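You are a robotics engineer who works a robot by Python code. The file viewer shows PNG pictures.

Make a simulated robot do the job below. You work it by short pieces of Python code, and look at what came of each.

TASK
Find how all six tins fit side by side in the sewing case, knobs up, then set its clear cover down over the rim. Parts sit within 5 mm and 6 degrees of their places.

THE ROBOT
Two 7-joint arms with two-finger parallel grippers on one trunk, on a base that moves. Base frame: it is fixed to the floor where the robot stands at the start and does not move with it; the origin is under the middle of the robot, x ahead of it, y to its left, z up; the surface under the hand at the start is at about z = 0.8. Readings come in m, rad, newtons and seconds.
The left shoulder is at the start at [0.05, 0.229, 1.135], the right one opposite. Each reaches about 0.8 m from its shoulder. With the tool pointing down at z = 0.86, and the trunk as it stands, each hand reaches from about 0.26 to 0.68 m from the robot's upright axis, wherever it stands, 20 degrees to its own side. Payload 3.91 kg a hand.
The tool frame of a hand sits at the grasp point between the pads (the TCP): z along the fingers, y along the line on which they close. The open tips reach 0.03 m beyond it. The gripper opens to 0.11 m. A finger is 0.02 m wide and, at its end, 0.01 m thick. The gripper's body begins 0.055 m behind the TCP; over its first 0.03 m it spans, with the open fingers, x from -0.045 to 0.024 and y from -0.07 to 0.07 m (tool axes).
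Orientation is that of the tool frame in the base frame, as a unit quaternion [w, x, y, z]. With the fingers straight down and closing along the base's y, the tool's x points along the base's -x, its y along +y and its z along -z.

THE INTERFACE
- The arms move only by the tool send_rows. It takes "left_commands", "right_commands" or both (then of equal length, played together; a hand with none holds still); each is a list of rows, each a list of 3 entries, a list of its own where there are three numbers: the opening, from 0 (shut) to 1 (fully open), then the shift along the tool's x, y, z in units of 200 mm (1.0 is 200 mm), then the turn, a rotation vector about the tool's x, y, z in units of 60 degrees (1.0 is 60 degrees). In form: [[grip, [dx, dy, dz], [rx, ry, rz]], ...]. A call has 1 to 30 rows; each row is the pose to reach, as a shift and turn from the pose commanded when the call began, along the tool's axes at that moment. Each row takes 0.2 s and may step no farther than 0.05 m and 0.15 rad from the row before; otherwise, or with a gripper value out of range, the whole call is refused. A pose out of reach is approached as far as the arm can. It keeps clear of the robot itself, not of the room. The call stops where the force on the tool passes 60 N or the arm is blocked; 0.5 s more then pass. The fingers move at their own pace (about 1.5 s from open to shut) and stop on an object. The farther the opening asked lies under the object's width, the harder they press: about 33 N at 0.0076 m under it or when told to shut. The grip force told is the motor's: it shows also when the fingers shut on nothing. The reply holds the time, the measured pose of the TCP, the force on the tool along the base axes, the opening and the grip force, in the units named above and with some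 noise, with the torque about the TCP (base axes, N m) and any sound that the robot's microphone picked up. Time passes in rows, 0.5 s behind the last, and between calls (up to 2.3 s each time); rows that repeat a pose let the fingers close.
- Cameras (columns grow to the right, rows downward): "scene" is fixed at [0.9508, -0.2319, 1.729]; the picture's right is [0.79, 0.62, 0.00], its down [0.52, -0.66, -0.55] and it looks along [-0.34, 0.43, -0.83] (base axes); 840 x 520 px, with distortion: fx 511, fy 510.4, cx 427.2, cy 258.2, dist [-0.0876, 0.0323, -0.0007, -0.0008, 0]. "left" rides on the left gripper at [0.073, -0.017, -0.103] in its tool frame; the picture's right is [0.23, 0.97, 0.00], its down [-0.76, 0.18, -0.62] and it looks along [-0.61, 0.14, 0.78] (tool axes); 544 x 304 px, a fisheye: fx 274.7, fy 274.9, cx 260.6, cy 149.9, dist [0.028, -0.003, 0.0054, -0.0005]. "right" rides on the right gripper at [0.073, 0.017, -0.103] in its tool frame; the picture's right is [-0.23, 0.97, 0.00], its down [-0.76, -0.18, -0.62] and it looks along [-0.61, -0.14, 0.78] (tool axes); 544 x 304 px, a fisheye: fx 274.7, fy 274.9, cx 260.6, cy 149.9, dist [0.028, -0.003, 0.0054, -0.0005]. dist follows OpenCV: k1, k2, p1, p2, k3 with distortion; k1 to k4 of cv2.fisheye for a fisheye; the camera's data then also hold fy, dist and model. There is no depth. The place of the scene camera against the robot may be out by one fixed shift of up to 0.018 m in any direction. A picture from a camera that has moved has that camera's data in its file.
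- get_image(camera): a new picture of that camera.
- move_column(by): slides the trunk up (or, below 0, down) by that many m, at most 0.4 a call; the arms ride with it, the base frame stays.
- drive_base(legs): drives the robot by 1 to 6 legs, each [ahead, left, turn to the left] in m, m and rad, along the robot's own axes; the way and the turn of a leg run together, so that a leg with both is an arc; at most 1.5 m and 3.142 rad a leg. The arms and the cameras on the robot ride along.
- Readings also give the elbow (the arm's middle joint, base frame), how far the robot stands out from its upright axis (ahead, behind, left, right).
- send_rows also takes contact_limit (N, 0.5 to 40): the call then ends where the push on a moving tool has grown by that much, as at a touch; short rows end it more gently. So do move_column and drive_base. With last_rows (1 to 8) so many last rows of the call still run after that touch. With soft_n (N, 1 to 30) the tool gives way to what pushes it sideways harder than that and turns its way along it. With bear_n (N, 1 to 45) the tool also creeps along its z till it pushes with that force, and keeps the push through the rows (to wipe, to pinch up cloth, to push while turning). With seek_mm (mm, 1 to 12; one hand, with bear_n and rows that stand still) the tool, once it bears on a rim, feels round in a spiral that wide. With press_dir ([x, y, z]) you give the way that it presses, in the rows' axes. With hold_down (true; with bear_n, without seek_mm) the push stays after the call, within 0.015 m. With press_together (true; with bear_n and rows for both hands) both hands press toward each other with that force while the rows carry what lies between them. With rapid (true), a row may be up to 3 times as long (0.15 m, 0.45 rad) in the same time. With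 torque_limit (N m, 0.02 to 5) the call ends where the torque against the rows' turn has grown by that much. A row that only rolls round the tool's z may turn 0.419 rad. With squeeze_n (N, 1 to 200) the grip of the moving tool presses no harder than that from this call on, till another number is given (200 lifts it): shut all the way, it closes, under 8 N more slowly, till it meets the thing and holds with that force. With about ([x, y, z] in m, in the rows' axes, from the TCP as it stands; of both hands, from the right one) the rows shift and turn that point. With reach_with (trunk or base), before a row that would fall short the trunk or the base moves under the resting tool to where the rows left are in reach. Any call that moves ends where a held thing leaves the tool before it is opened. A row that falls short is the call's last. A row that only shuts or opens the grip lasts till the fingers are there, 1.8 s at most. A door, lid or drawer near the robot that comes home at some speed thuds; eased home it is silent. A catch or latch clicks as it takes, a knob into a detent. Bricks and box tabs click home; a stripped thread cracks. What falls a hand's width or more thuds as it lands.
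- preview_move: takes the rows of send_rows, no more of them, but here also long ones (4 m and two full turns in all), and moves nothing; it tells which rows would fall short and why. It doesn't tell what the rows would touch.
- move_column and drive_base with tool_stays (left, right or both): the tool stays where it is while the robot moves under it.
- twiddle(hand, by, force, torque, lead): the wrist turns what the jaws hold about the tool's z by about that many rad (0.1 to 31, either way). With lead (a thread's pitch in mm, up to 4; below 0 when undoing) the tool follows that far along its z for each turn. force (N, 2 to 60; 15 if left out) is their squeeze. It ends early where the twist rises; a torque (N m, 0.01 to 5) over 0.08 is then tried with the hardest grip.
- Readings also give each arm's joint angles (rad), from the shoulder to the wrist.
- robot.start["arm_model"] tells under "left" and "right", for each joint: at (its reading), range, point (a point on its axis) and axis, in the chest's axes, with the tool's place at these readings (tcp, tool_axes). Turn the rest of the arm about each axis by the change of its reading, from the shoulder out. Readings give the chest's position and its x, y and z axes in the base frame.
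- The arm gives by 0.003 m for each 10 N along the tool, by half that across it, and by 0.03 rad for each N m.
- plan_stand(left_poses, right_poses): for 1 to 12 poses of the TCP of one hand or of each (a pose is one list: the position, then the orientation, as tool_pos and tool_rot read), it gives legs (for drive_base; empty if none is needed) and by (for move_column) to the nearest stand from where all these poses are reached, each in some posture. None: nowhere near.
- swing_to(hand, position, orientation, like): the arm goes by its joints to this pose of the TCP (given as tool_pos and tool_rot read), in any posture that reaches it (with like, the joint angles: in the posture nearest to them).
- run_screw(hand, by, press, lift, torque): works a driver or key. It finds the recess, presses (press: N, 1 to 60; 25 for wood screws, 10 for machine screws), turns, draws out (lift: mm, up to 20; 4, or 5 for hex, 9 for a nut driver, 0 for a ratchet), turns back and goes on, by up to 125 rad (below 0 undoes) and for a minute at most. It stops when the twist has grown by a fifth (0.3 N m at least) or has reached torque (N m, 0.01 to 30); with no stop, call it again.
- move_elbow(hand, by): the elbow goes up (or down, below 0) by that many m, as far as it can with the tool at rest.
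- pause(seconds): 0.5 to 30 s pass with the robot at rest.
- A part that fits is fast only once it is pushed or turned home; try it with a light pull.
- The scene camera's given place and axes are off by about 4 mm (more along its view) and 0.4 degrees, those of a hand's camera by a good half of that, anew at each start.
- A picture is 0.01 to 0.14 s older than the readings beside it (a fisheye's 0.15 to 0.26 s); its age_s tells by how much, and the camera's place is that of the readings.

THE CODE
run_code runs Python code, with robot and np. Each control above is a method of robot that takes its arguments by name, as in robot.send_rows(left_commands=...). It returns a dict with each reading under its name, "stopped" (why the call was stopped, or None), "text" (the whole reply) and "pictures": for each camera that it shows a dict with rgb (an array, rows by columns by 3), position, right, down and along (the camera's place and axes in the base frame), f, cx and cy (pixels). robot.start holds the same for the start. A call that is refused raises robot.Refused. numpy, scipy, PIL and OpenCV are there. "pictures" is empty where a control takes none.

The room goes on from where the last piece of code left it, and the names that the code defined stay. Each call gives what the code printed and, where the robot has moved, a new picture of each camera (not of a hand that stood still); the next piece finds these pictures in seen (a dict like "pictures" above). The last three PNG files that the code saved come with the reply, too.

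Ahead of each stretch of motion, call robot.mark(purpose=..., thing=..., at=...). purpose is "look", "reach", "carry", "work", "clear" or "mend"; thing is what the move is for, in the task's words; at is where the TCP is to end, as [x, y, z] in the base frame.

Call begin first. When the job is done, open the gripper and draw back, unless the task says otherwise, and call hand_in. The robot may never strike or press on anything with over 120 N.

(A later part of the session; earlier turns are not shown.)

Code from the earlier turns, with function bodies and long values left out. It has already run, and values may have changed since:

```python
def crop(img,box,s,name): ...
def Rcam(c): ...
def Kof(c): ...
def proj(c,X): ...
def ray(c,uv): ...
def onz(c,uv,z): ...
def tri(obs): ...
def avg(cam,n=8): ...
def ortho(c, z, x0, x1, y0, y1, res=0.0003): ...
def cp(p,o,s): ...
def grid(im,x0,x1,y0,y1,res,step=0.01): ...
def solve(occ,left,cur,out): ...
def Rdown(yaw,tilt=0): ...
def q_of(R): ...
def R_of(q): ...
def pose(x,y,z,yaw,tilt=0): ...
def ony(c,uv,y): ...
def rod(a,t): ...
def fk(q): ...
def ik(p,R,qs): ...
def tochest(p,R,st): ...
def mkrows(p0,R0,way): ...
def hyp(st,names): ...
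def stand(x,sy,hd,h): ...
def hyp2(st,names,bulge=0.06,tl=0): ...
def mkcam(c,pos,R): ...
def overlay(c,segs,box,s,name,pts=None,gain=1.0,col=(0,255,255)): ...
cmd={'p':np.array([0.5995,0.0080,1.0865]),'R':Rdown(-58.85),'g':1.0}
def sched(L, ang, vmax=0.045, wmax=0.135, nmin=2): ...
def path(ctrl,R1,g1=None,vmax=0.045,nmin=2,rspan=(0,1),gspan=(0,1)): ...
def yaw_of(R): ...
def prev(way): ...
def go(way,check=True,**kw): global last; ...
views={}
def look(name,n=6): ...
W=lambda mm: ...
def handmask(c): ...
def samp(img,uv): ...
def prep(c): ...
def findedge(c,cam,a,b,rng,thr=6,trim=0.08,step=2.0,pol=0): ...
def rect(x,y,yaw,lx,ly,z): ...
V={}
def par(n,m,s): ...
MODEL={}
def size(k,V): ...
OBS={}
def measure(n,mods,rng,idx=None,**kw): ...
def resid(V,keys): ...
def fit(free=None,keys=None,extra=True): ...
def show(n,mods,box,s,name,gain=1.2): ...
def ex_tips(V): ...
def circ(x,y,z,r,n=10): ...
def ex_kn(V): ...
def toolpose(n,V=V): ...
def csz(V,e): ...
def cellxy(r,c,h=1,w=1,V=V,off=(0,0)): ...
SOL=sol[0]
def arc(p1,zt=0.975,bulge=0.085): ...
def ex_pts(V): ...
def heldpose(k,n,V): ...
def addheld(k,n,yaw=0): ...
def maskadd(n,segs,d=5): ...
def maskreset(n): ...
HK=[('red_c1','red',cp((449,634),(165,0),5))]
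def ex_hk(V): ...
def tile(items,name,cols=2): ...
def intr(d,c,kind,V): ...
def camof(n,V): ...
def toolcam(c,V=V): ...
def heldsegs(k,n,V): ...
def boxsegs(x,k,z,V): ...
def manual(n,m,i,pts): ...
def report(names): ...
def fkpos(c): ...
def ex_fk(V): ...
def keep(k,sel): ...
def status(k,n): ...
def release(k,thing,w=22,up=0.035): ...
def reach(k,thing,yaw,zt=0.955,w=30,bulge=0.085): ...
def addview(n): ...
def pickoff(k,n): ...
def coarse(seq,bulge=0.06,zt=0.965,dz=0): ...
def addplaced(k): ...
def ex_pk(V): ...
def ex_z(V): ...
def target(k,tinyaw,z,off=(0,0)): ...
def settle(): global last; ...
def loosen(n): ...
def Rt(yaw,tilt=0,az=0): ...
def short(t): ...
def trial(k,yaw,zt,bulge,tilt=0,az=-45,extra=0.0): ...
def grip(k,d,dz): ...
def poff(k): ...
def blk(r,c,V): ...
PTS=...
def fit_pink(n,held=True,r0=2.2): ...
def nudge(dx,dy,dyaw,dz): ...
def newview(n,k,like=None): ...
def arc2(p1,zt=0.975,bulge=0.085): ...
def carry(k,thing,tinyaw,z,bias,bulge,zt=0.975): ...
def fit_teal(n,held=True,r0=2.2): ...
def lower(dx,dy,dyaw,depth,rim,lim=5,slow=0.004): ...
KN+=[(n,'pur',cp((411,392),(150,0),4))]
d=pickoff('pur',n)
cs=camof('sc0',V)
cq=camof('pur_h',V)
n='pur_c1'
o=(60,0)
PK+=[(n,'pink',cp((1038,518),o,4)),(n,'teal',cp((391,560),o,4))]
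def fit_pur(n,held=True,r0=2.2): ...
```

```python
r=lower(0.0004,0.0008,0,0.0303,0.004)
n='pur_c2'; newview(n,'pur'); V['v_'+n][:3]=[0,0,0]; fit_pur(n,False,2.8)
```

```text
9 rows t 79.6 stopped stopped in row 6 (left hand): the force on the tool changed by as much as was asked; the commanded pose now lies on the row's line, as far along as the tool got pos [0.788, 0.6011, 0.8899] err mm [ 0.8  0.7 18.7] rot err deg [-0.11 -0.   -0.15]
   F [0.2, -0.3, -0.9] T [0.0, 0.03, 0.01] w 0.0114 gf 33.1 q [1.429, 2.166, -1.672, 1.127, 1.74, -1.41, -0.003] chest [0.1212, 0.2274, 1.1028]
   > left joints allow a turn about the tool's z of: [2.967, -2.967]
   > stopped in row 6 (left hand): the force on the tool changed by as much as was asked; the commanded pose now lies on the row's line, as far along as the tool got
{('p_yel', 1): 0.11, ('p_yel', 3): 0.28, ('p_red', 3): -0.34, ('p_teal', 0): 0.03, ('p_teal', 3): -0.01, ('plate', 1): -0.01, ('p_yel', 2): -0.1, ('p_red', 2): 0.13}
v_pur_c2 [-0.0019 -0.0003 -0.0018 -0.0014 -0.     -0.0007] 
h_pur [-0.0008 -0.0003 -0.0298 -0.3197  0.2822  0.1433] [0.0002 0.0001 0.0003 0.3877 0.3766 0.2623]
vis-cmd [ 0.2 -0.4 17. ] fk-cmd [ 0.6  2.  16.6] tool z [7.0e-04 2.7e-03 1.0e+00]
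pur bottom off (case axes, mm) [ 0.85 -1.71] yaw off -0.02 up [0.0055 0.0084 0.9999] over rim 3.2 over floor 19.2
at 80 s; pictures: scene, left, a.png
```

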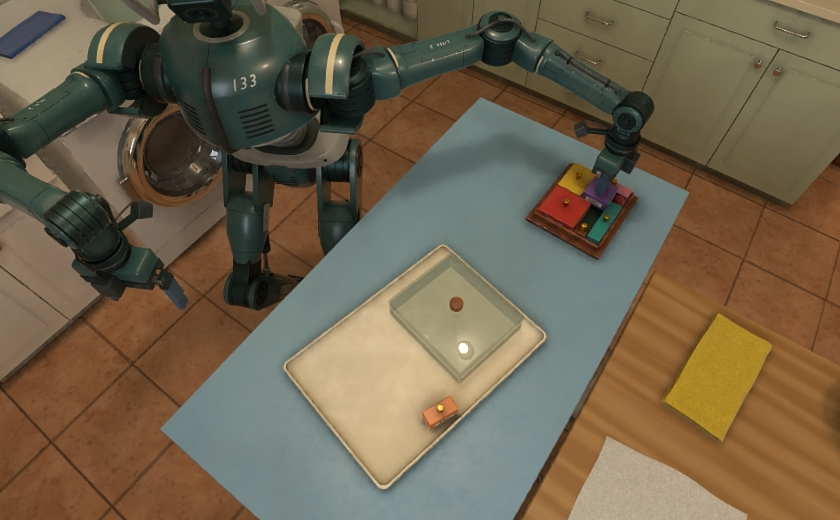

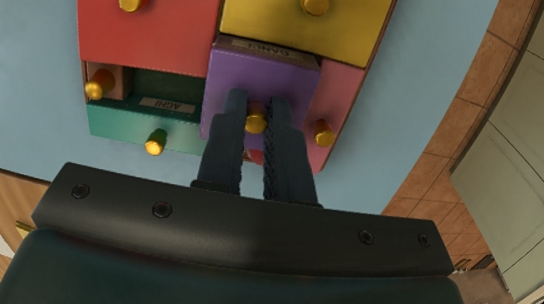

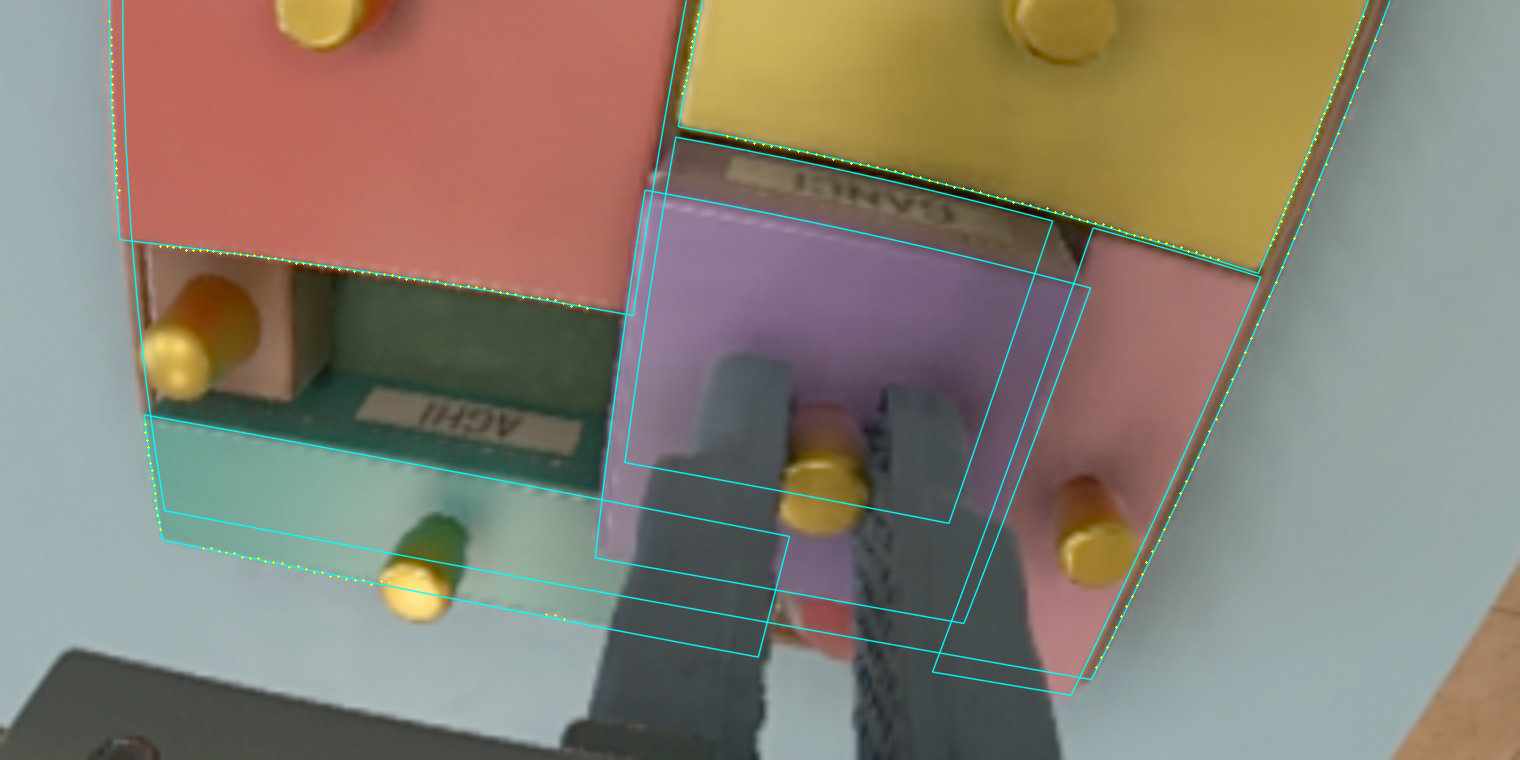

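```python
cmd['p'][2]=0.8903
p0=cmd['p'].copy()
r=go([(0,p0+[-0.0018,0.0015,-z],cmd['R']) for z in (-0.0003,0.002,0.005,0.0095,0.014,0.0185)],contact_limit=6)
n='pur_c3'; newview(n,'pur'); V['v_'+n][:3]=[0,0,0]; fit_pur(n,False,2.8)
```

```text
6 rows t 81.2 stopped None pos [0.7835, 0.6025, 0.873] err mm [-1.9  0.6  1.2] rot err deg [-0.11 -0.12 -0.15]
   F [-0.4, -1.0, -0.3] T [-0.02, -0.06, 0.04] w 0.0114 gf 33.1 q [1.457, 2.169, -1.735, 1.138, 1.742, -1.365, -0.003] chest [0.1212, 0.2273, 1.1028]
   > left joints allow a turn about the tool's z of: [2.967, -2.967]
{('p_yel', 1): 0.09, ('p_yel', 2): -0.1, ('p_yel', 3): 0.31, ('p_red', 2): 0.2, ('p_red', 3): -0.4, ('p_teal', 0): 0.1, ('p_teal', 3): -0.11, ('plate', 1): 0.04}
v_pur_c3 [ 0.0006  0.0006  0.     -0.0021 -0.0004 -0.0006] 
h_pur [-0.0008 -0.0003 -0.0298 -0.3197  0.2822  0.1433] [0.0002 0.0001 0.0003 0.3877 0.3766 0.2623]
vis-cmd [-0.8  0.4  0.4] fk-cmd [-0.9  0.5 -2.4] tool z [9.0e-04 3.6e-03 1.0e+00]
pur bottom off (case axes, mm) [-1.9   0.55] yaw off -0.05 up [0.0057 0.0093 0.9999] over rim -12.8 over floor 3.2
at 81 s; pictures: scene, left, a.png
```

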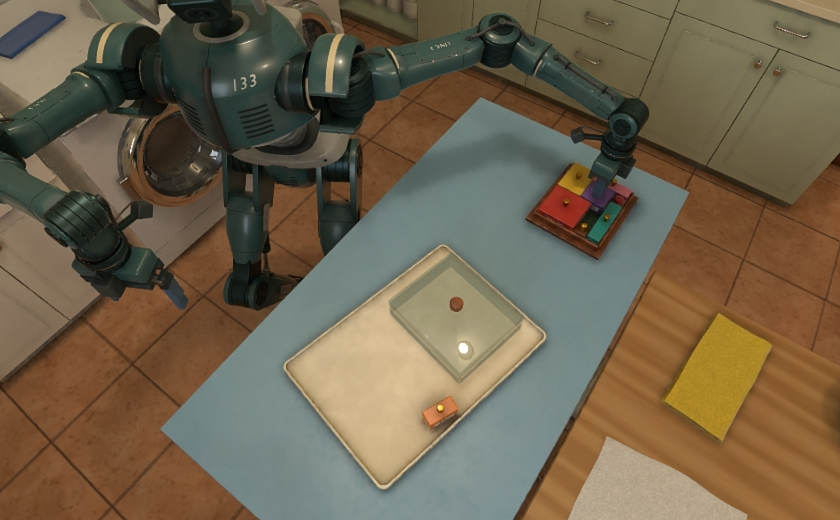

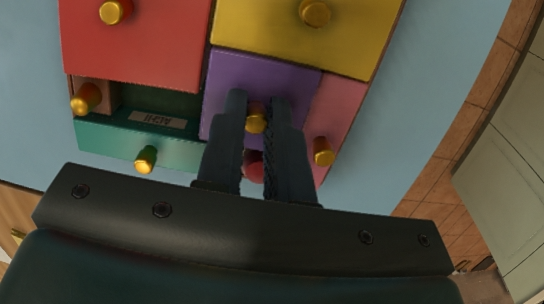

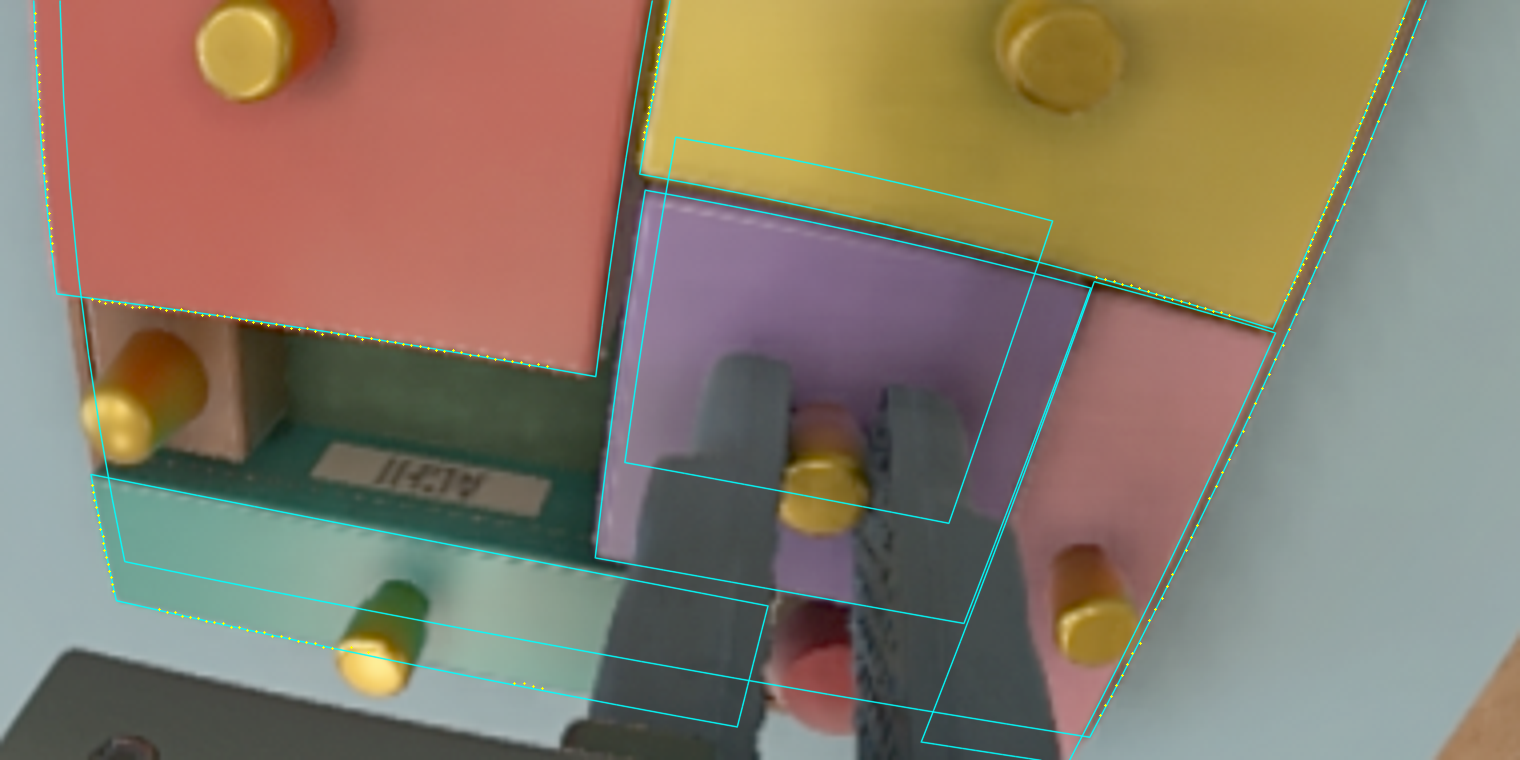

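```python
r=go([(0,cmd['p']+[0.0008,0.0003,-0.0026],cmd['R'])],contact_limit=8)
release('pur','purple tin')
ok=[(zt,b) for zt,b in ((0.955,0.02),(0.945,0.02),(0.965,0.02)) if trial('org',-20.2,zt,b,extra=0.005)[1]=='ok']; print(ok)
reach('org','orange tin',-20.2,zt=ok[0][0],bulge=ok[0][1])
n='org_h'; loosen(n); show(n,['org'],(150,0,530,260),4,'a.png')
```

```text
1 rows t 81.7 stopped None pos [0.7836, 0.6033, 0.8704] err mm [-2.6  1.1  1.2] rot err deg [-0.11 -0.   -0.15]
   F [-1.0, -0.3, 2.1] T [-0.03, -0.03, -0.04] w 0.0114 gf 32.7 q [1.461, 2.166, -1.738, 1.127, 1.744, -1.367, -0.01] chest [0.1208, 0.2272, 1.1029]
   > left joints allow a turn about the tool's z of: [2.967, -3.316]
4 rows t 83.1 stopped None pos [0.786, 0.6031, 0.9049] err mm [-0.2  0.9  0.7] rot err deg [-0.11 -0.12 -0.15]
   F [0.2, 0.5, -0.2] T [-0.01, -0.02, 0.02] w 0.0226 gf 0.0 q [1.403, 2.182, -1.623, 1.134, 1.742, -1.44, -0.01] chest [0.121, 0.2273, 1.1028]
   > left joints allow a turn about the tool's z of: [2.967, -2.967]
[(0.955, 0.02), (0.945, 0.02), (0.965, 0.02)]
18 rows t 87.1 stopped None pos [0.7992, -0.0043, 0.8982] err mm [-2.4  2.7  3.2] rot err deg [0.02 0.11 0.28]
   F [-0.1, 0.5, 0.4] T [0.02, 0.04, -0.02] w 0.0283 gf 0.1 q [1.307, 0.913, -1.131, 1.031, 1.318, -1.684, 0.747] chest [0.1211, 0.2273, 1.1026]
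   > left joints allow a turn about the tool's z of: [3.665, -2.269]
at 87 s; pictures: scene, left, a.png
```

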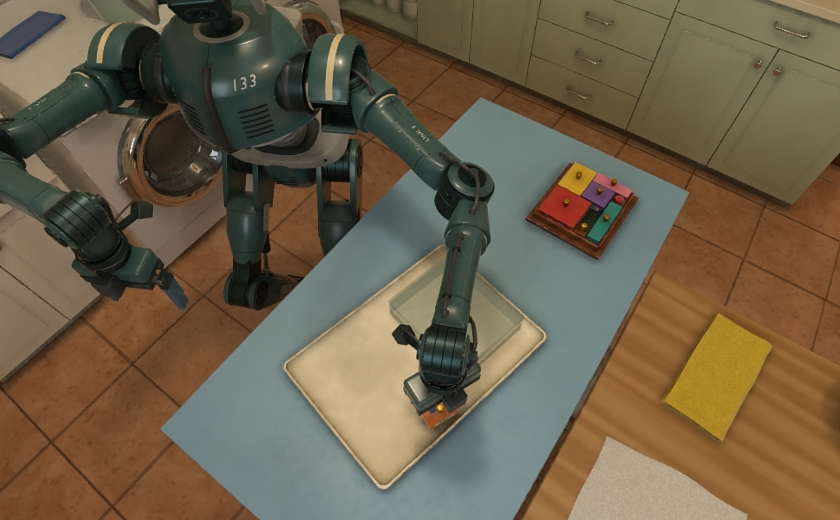

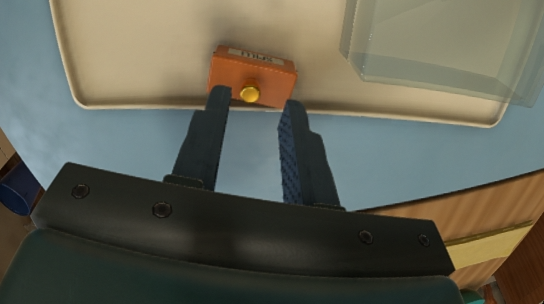

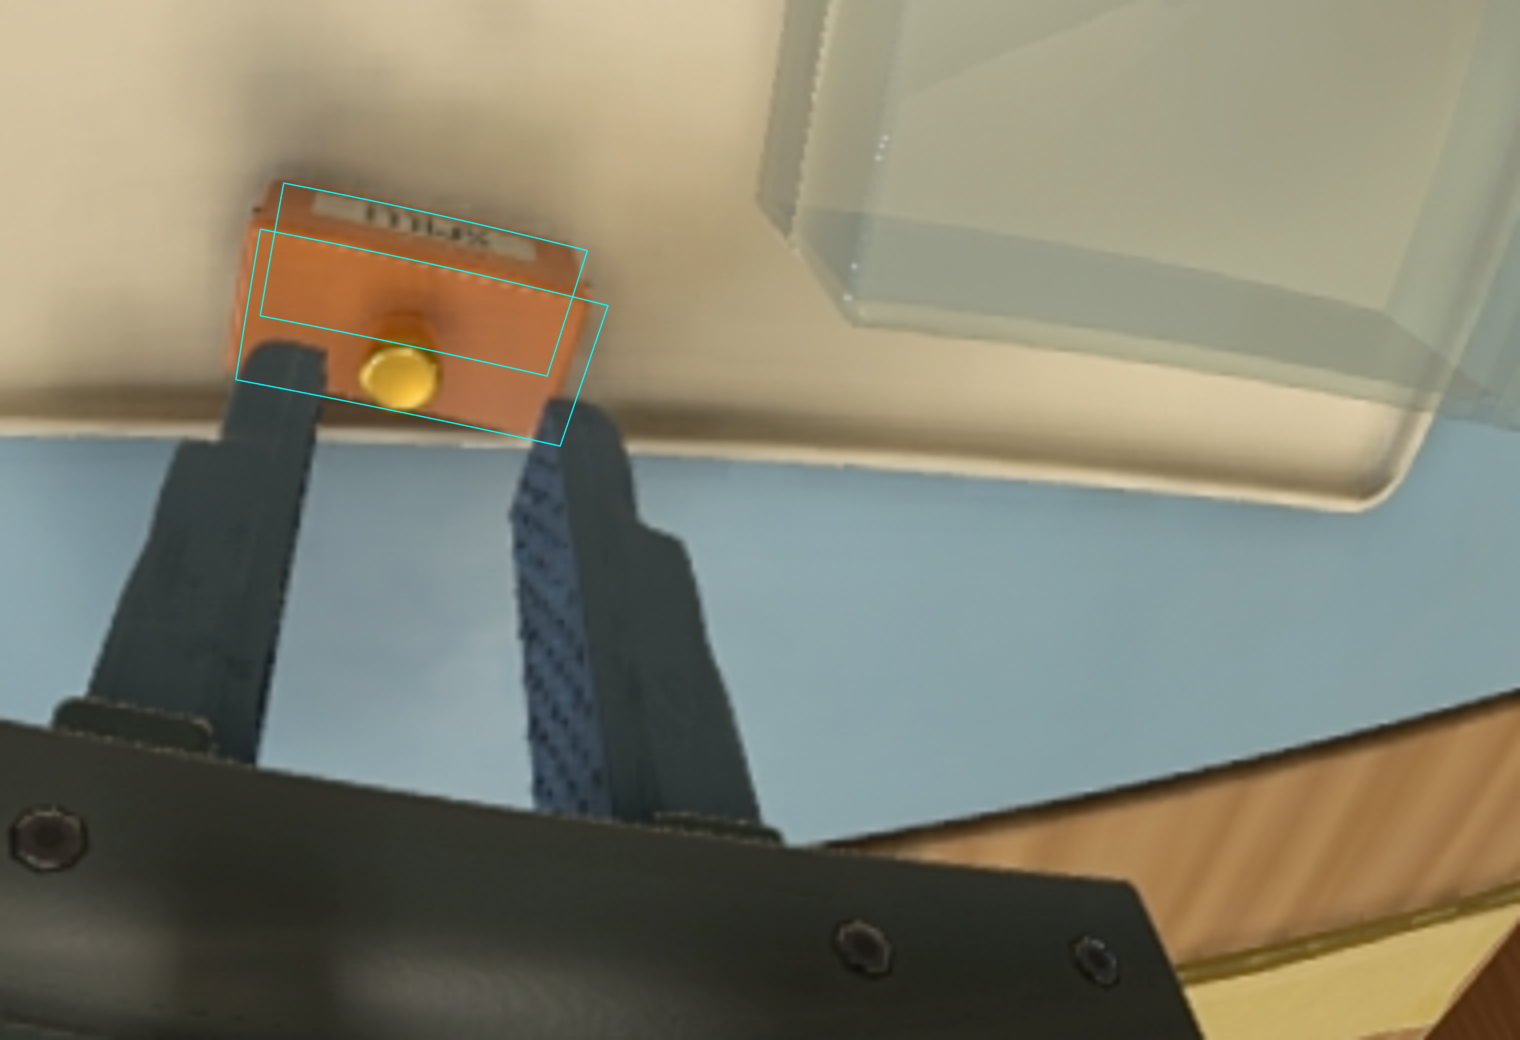

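```python
KN+=[(n,'org',cp((400,377),(150,0),4))]
sd=fit(['v_'+n],[])
for rng in (1.8,1.2):
    measure(n,['org'],rng,idx=[1,2,3,4]); sd=fit(['v_'+n],[k for k in OBS if k[0]==n])
report(['v_'+n]); d=pickoff('org',n)
assert np.hypot(*d[:2])<0.007
grip('org',d*0.7,-0.0315)
n='org_g'; addheld('org',n); V['h_org'][:]=[0,0,-.032,0,0,0]
for rng in (3,1.8,1.2):
    measure(n,['held@'+n],rng,idx=[1,2,3,4],trim=.06); keep((n,'held@'+n,2),lambda t:abs(t-.5)>.2); sd=fit(['h_org'],[k for k in OBS if k[0]==n],extra=False)
report(['h_org']); show(n,['held@'+n],(170,30,350,160),7,'b.png',gain=1.3)
# purple as placed
m='pur_r'; addview(m); loosen(m); V['v_'+m][:3]=[0,0,-.003]; addplaced('pur'); V['p_pur'][:2]=cellxy(*SOL['pur'],off=(-.0012,.0008))
for rng in (2.5,1.6,1.2):
    measure(m,['p_yel'],rng,idx=[1,2,3]); measure(m,['p_red'],rng,idx=[2,3]); measure(m,['p_teal'],rng,idx=[0,3]); keep((m,'p_teal',3),lambda t:abs(t-.45)>.1); measure(m,['plate'],min(2,rng),idx=[1],trim=.02); measure(m,['p_pur'],min(rng,1.5),idx=[1,2,3])
    sd=fit(['v_'+m,'p_pur'],[k for k in OBS if k[0]==m],extra=False)
poff('pur')
overlay(camof(m,V),sum([MODEL[q](V)[:4] for q in ['plate','p_pink','p_red','p_yel','p_teal','p_pur','b2']],[]),(50,0,430,190),4,'a.png',gain=1.7)
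```

```text
v_org_h [ 0.0009  0.0022  0.0014  0.0001 -0.0002  0.0002] [0.0003 0.0003 0.0004 0.0015 0.0015 0.0015]
move by [  1.   -4.2 -34.9] tool yaw -19.93 vis-cmd [-1.   4.2  4.5] fk-cmd [-2.5  3.2  0.7]
4 rows t 88.6 stopped None pos [0.8021, -0.0092, 0.8648] err mm [-0.2  0.7  1.3] rot err deg [-0.23  0.04  0.16]
   F [0.9, -0.7, -1.4] T [-0.03, -0.03, 0.01] w 0.0112 gf 32.9 q [1.267, 0.897, -1.171, 0.993, 1.328, -1.597, 0.733] chest [0.1211, 0.2273, 1.103]
   > left joints allow a turn about the tool's z of: [3.665, -2.269]
h_org [ 0.0014  0.0008 -0.0333  0.0297 -0.0206 -0.723 ] [0.0002 0.0001 0.0003 0.3931 0.3965 0.4144]
pur placed off [0.37 1.02] -0.48
at 89 s; pictures: scene, left, b.png, a.png
```

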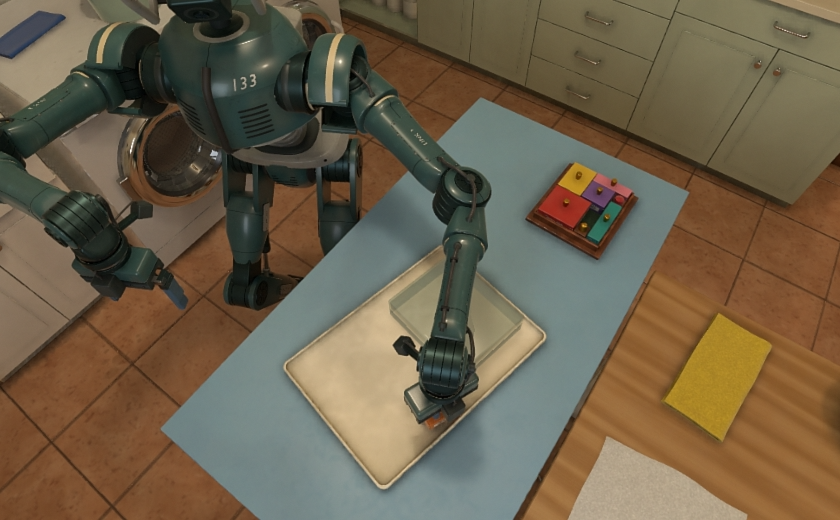

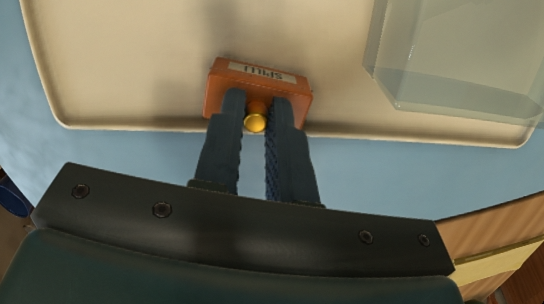

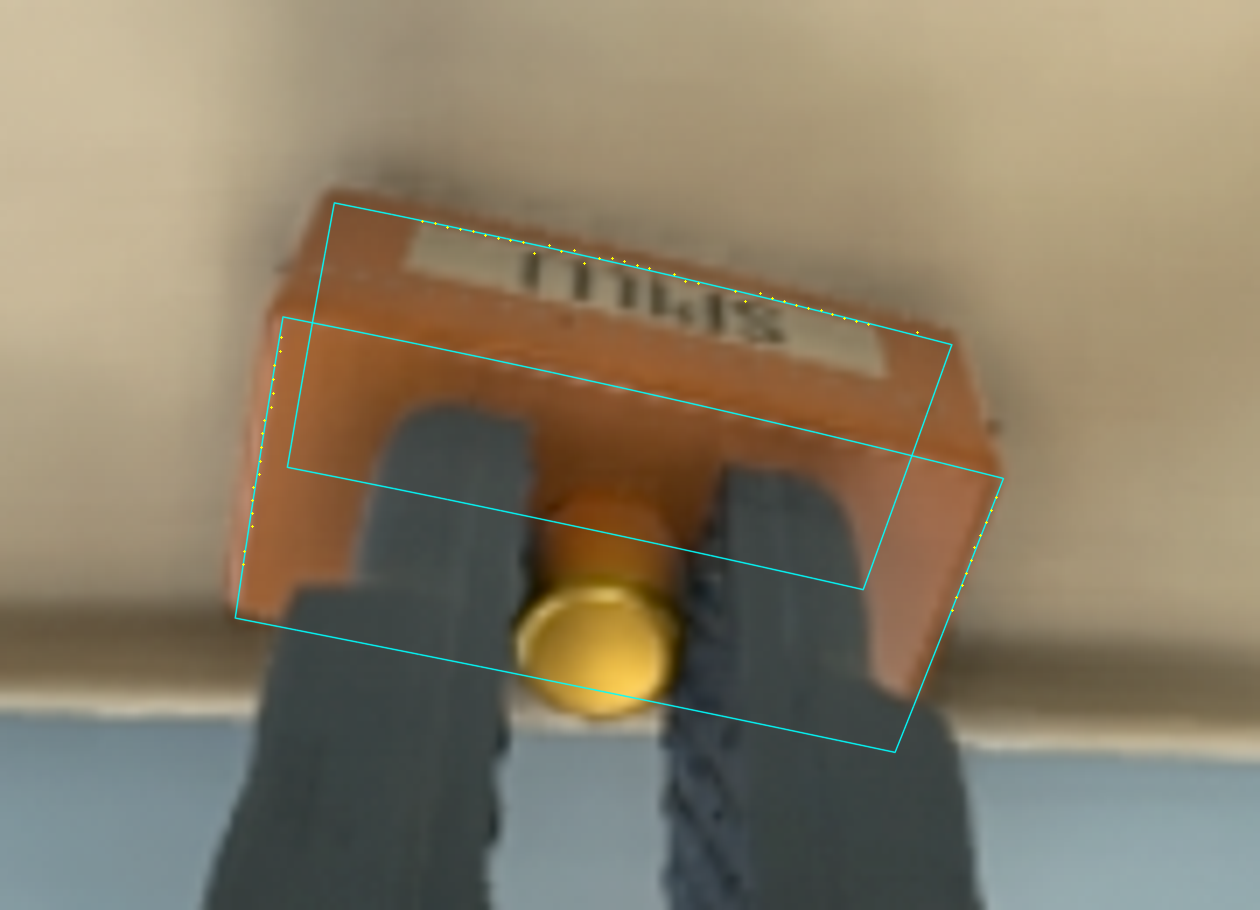

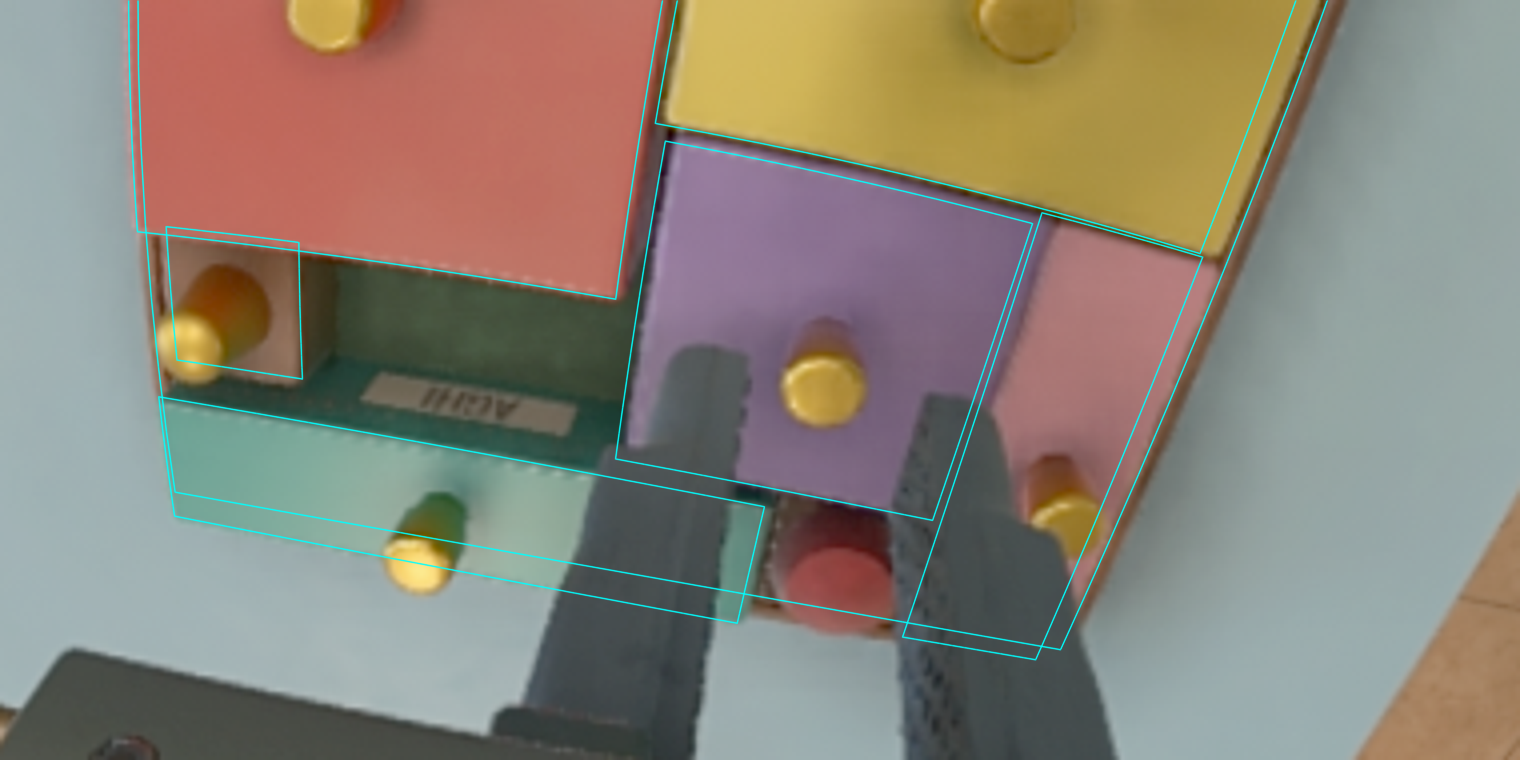

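```python
for k in [k for k in OBS if k[0] in('org_g','pur_r')]: OBS.pop(k)
V['p_pur'][:]=[*cellxy(*SOL['pur'],off=(-.001,.001)),V['case'][2]]
n='org_g'; o=(170,30)
HK.append((n,'org',cp((597,655),o,7))); PTS+=[(n,'held@'+n,4,cp((326,186),o,7)),(n,'held@'+n,5,cp((954,333),o,7)),(n,'held@'+n,3,cp((223,614),o,7))]
sd=fit(['h_org'],[]); report(['h_org'])
carry('org','orange tin',V['case'][2],0.9035,(0.0008,-0.0008),0.0)
n='org_c1'
overlay(camof(n,V),sum([MODEL[q](V)[:4] for q in ['plate','p_pink','p_red','p_yel','p_teal','p_pur','b2']],[])+MODEL['held@'+n](V),(120,0,480,190),4,'a.png',gain=1.7)
overlay(views[n],[],(120,0,480,190),4,'b.png',gain=1.7)
```

```text
h_org [-0.0004 -0.0001 -0.0307  0.1838  0.316  -0.744 ] [0.0005 0.0001 0.0008 0.3006 0.3405 0.4617]
[0.80341118 0.54072122 0.9035    ] 2.2808366146953736
19 every row is in reach
19 rows t 92.7 stopped None pos [0.8052, 0.5421, 0.9034] err mm [ 1.8  1.4 -0.1] rot err deg [-0.11 -0.23 -0.33]
   F [0.2, 0.3, 0.0] T [0.03, 0.0, -0.01] w 0.0111 gf 33.1 q [1.396, 2.121, -1.587, 1.244, 1.712, -1.442, 0.178] chest [0.1227, 0.2264, 1.104]
   > left joints allow a turn about the tool's z of: [3.142, -2.793]
at 93 s; pictures: scene, left, a.png, b.png
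```

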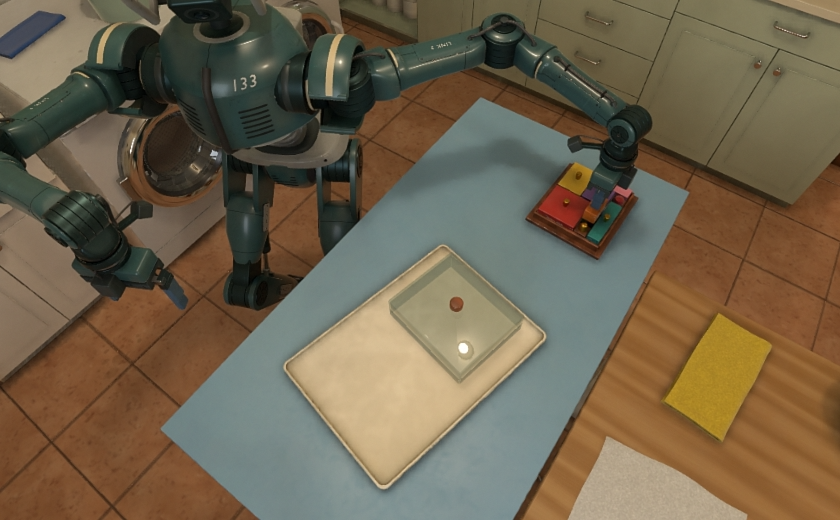

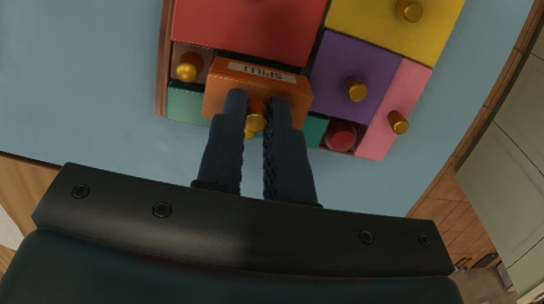

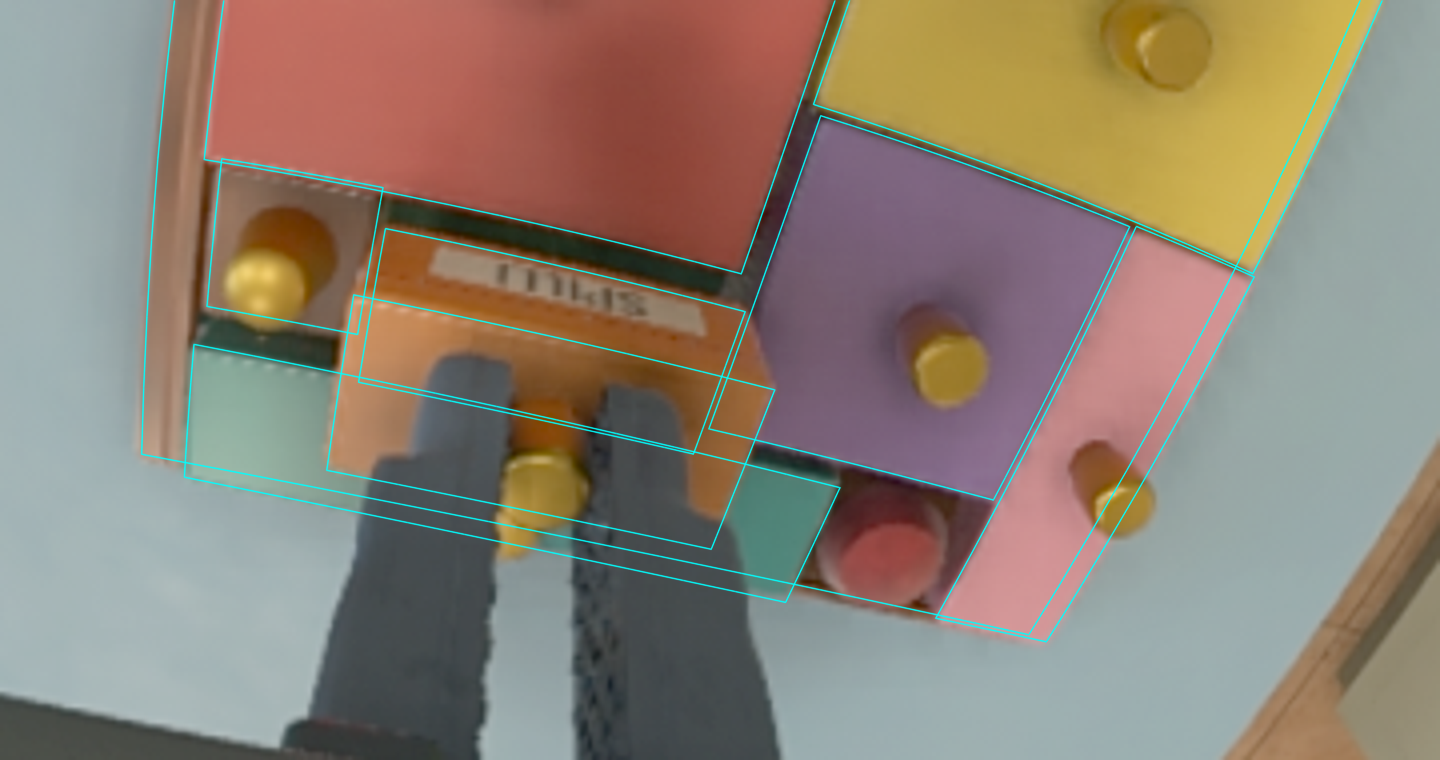

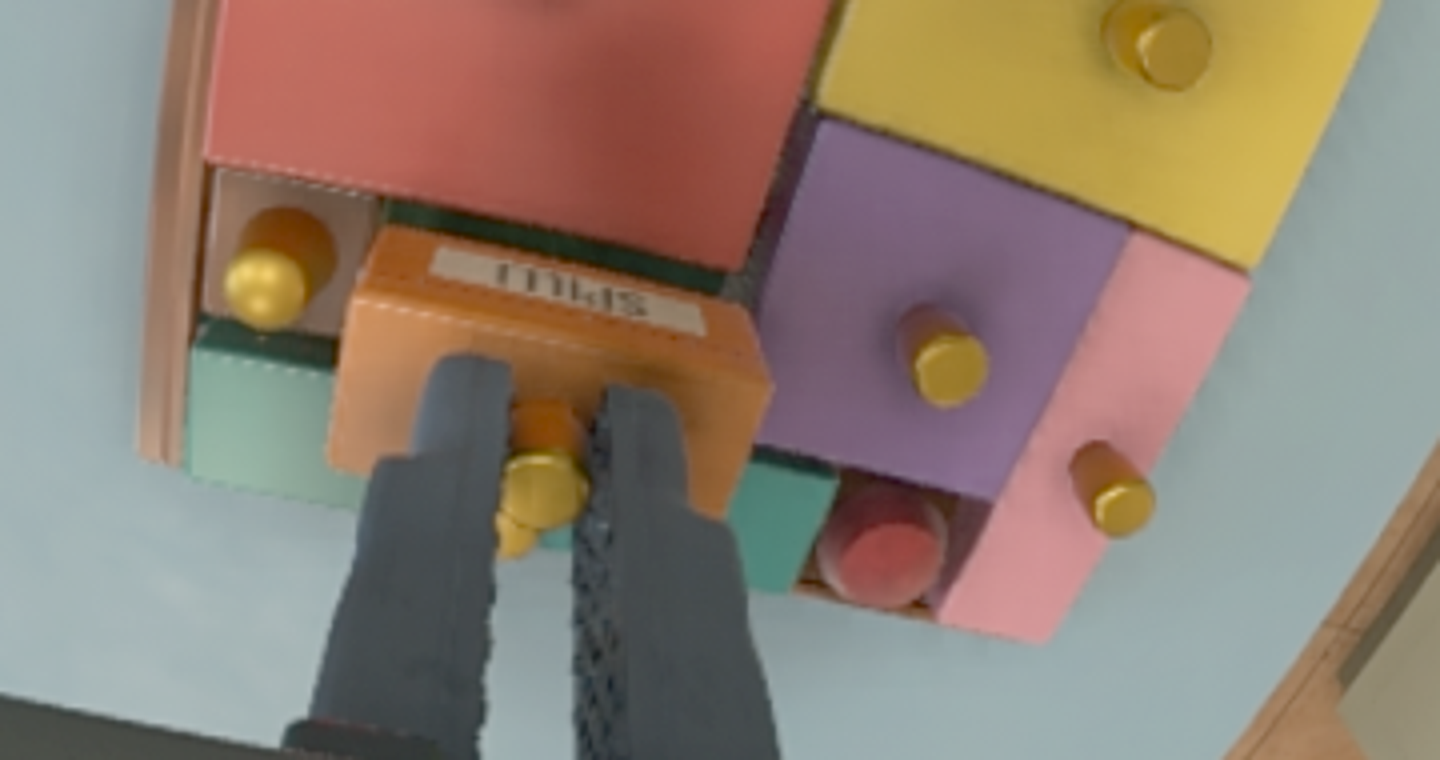

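```python
n='org_c1'; o=(120,0)
PK+=[(n,'pink',cp((1125,509),o,4)),(n,'pur',cp((952,372),o,4)),(n,'yel',cp((1175,50),o,4))]; HK.append((n,'org',cp((542,493),o,4)))
V['p_teal'][:]=[*cellxy(*SOL['teal'],off=(.0008,.0006)),V['case'][2]+90.2]
def fit_org(n,held=True,r0=2.2):
  for rng in (r0,1.6,1.2):
    maskreset(n)
    if held: measure(n,['held@'+n],min(rng,1.3),idx=[1,3,4],trim=.06)
    maskadd(n,MODEL['held@'+n](V),3)
    measure(n,['p_yel'],rng,idx=[1]); measure(n,['p_red'],rng,idx=[2]); keep((n,'p_red',2),lambda t:t<.6); measure(n,['p_teal'],rng,idx=[0,2,3],trim=.03); keep((n,'p_teal',3),lambda t:abs(t-.5)>.1)
    measure(n,['p_pink'],rng,idx=[2,3]); keep((n,'p_pink',2),lambda t:abs(t-.6)>.17)
    measure(n,['plate'],min(2,rng),idx=[3],trim=.02); measure(n,['p_pur'],min(1.6,rng),idx=[1,2,3]); measure(n,['p_red'],min(1.6,rng),idx=[1])
    sd=fit(['v_'+n]+(['h_org','p_teal','p_pur'] if held else []),[k for k in OBS if k[0]==n],extra=held)
  print({k[1:]:round(float(np.median(r)),2) for k,r in resid(V,[k for k in OBS if k[0]==n]).items()})
  report(['v_'+n,'h_org']); print('vis-cmd',((toolpose(n)[0]-cmd['p'])*1000).round(1),'fk-cmd',((fkpos(views[n])-cmd['p'])*1000).round(1),'tool z',toolpose(n)[1].apply([0,0,-1]).round(4))
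  overlay(camof(n,V),sum([MODEL[m](V)[:4] for m in ['plate','p_pink','p_red','p_yel','p_teal','p_pur','b2']],[])+MODEL['held@'+n](V),(120,0,500,200),4,'a.png',pts=[p for k,o in OBS.items() if k[0]==n for p in o[1]],gain=1.7)
  return status('org',n)
fit_org(n); poff('teal'); poff('pur'); print(ex_pk(V).round(1))
```

```text
{('held@org_c1', 1): -0.11, ('held@org_c1', 3): 0.2, ('held@org_c1', 4): 0.31, ('p_yel', 1): -0.11, ('p_red', 2): -0.1, ('p_teal', 0): -0.7, ('p_teal', 2): -0.01, ('p_teal', 3): -0.05, ('p_pink', 2): 0.14, ('p_pink', 3): 0.24, ('plate', 3): -0.13, ('p_pur', 1): 0.1, ('p_pur', 2): 0.04, ('p_pur', 3): 0.09, ('p_red', 1): -0.19}
v_org_c1 [ 0.0002  0.0009 -0.0006 -0.002   0.0009  0.0001] 
h_org [-0.0013 -0.0003 -0.0297  0.0505  0.6291 -0.6283] [0.0005 0.0001 0.0008 0.3006 0.3405 0.4617]
vis-cmd [ 0.   2.  -0.4] fk-cmd [1.  2.5 0.2] tool z [-0.0027  0.0049  1.    ]
org bottom off (case axes, mm) [-0.15  0.61] yaw off -0.03 up [0.0083 0.0043 1.    ] over rim 18.1 over floor 34.1
teal placed off [1.59 0.38] -0.59
pur placed off [-0.89  1.95] 0.48
[-0.2  0.3  2.3 -1.3 -0.9 -1.6 -0.2  0.   1.2 -1.1  0.7 -0.4 -0.  -1.6
 -0.3 -0.  -0.6  0.5]
at 93 s; pictures: a.png
```

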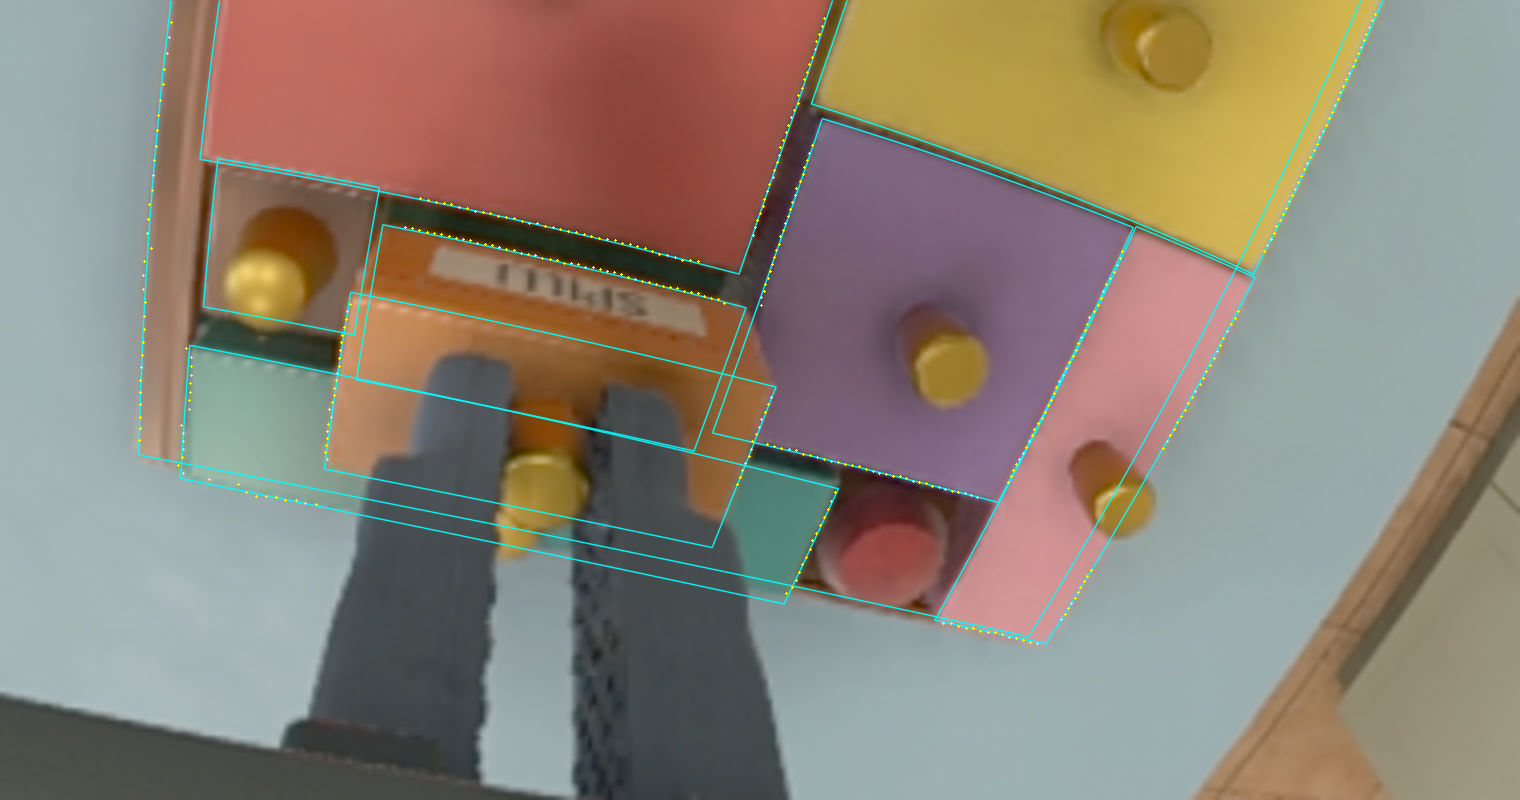

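```python
r=lower(-0.0001,0.0009,0,0.0330,0.007)
n='org_c2'; newview(n,'org'); V['v_'+n][:3]=[0,0.0005,0]; fit_org(n,False,2.8)
```

```text
9 rows t 94.8 stopped None pos [0.8028, 0.5421, 0.8711] err mm [-0.5  0.5  0.6] rot err deg [-0.11 -0.23 -0.33]
   F [-0.2, 0.9, 2.7] T [-0.05, -0.06, 0.0] w 0.0111 gf 33.2 q [1.431, 2.105, -1.7, 1.237, 1.724, -1.354, 0.175] chest [0.1225, 0.2264, 1.1041]
   > left joints allow a turn about the tool's z of: [3.142, -2.793]
{('p_yel', 1): 0.03, ('p_teal', 0): -0.35, ('p_teal', 2): -0.03, ('p_teal', 3): -0.28, ('p_pink', 2): 0.33, ('p_pink', 3): 0.32, ('plate', 3): 0.16, ('p_pur', 2): -0.18, ('p_red', 1): -0.09, ('p_pur', 1): 0.01, ('p_pur', 3): 0.32}
v_org_c2 [ 0.0004  0.0024  0.0009 -0.0039 -0.0001  0.0009] 
h_org [-0.0013 -0.0003 -0.0297  0.0505  0.6291 -0.6283] [0.0005 0.0001 0.0008 0.3006 0.3405 0.4617]
vis-cmd [-0.6  2.2  1.9] fk-cmd [1.1 0.9 0.7] tool z [-0.0028  0.0065  1.    ]
org bottom off (case axes, mm) [-0.89  1.62] yaw off -0.01 up [0.0082 0.0059 0.9999] over rim -12.6 over floor 3.5
at 95 s; pictures: scene, left, a.png
```

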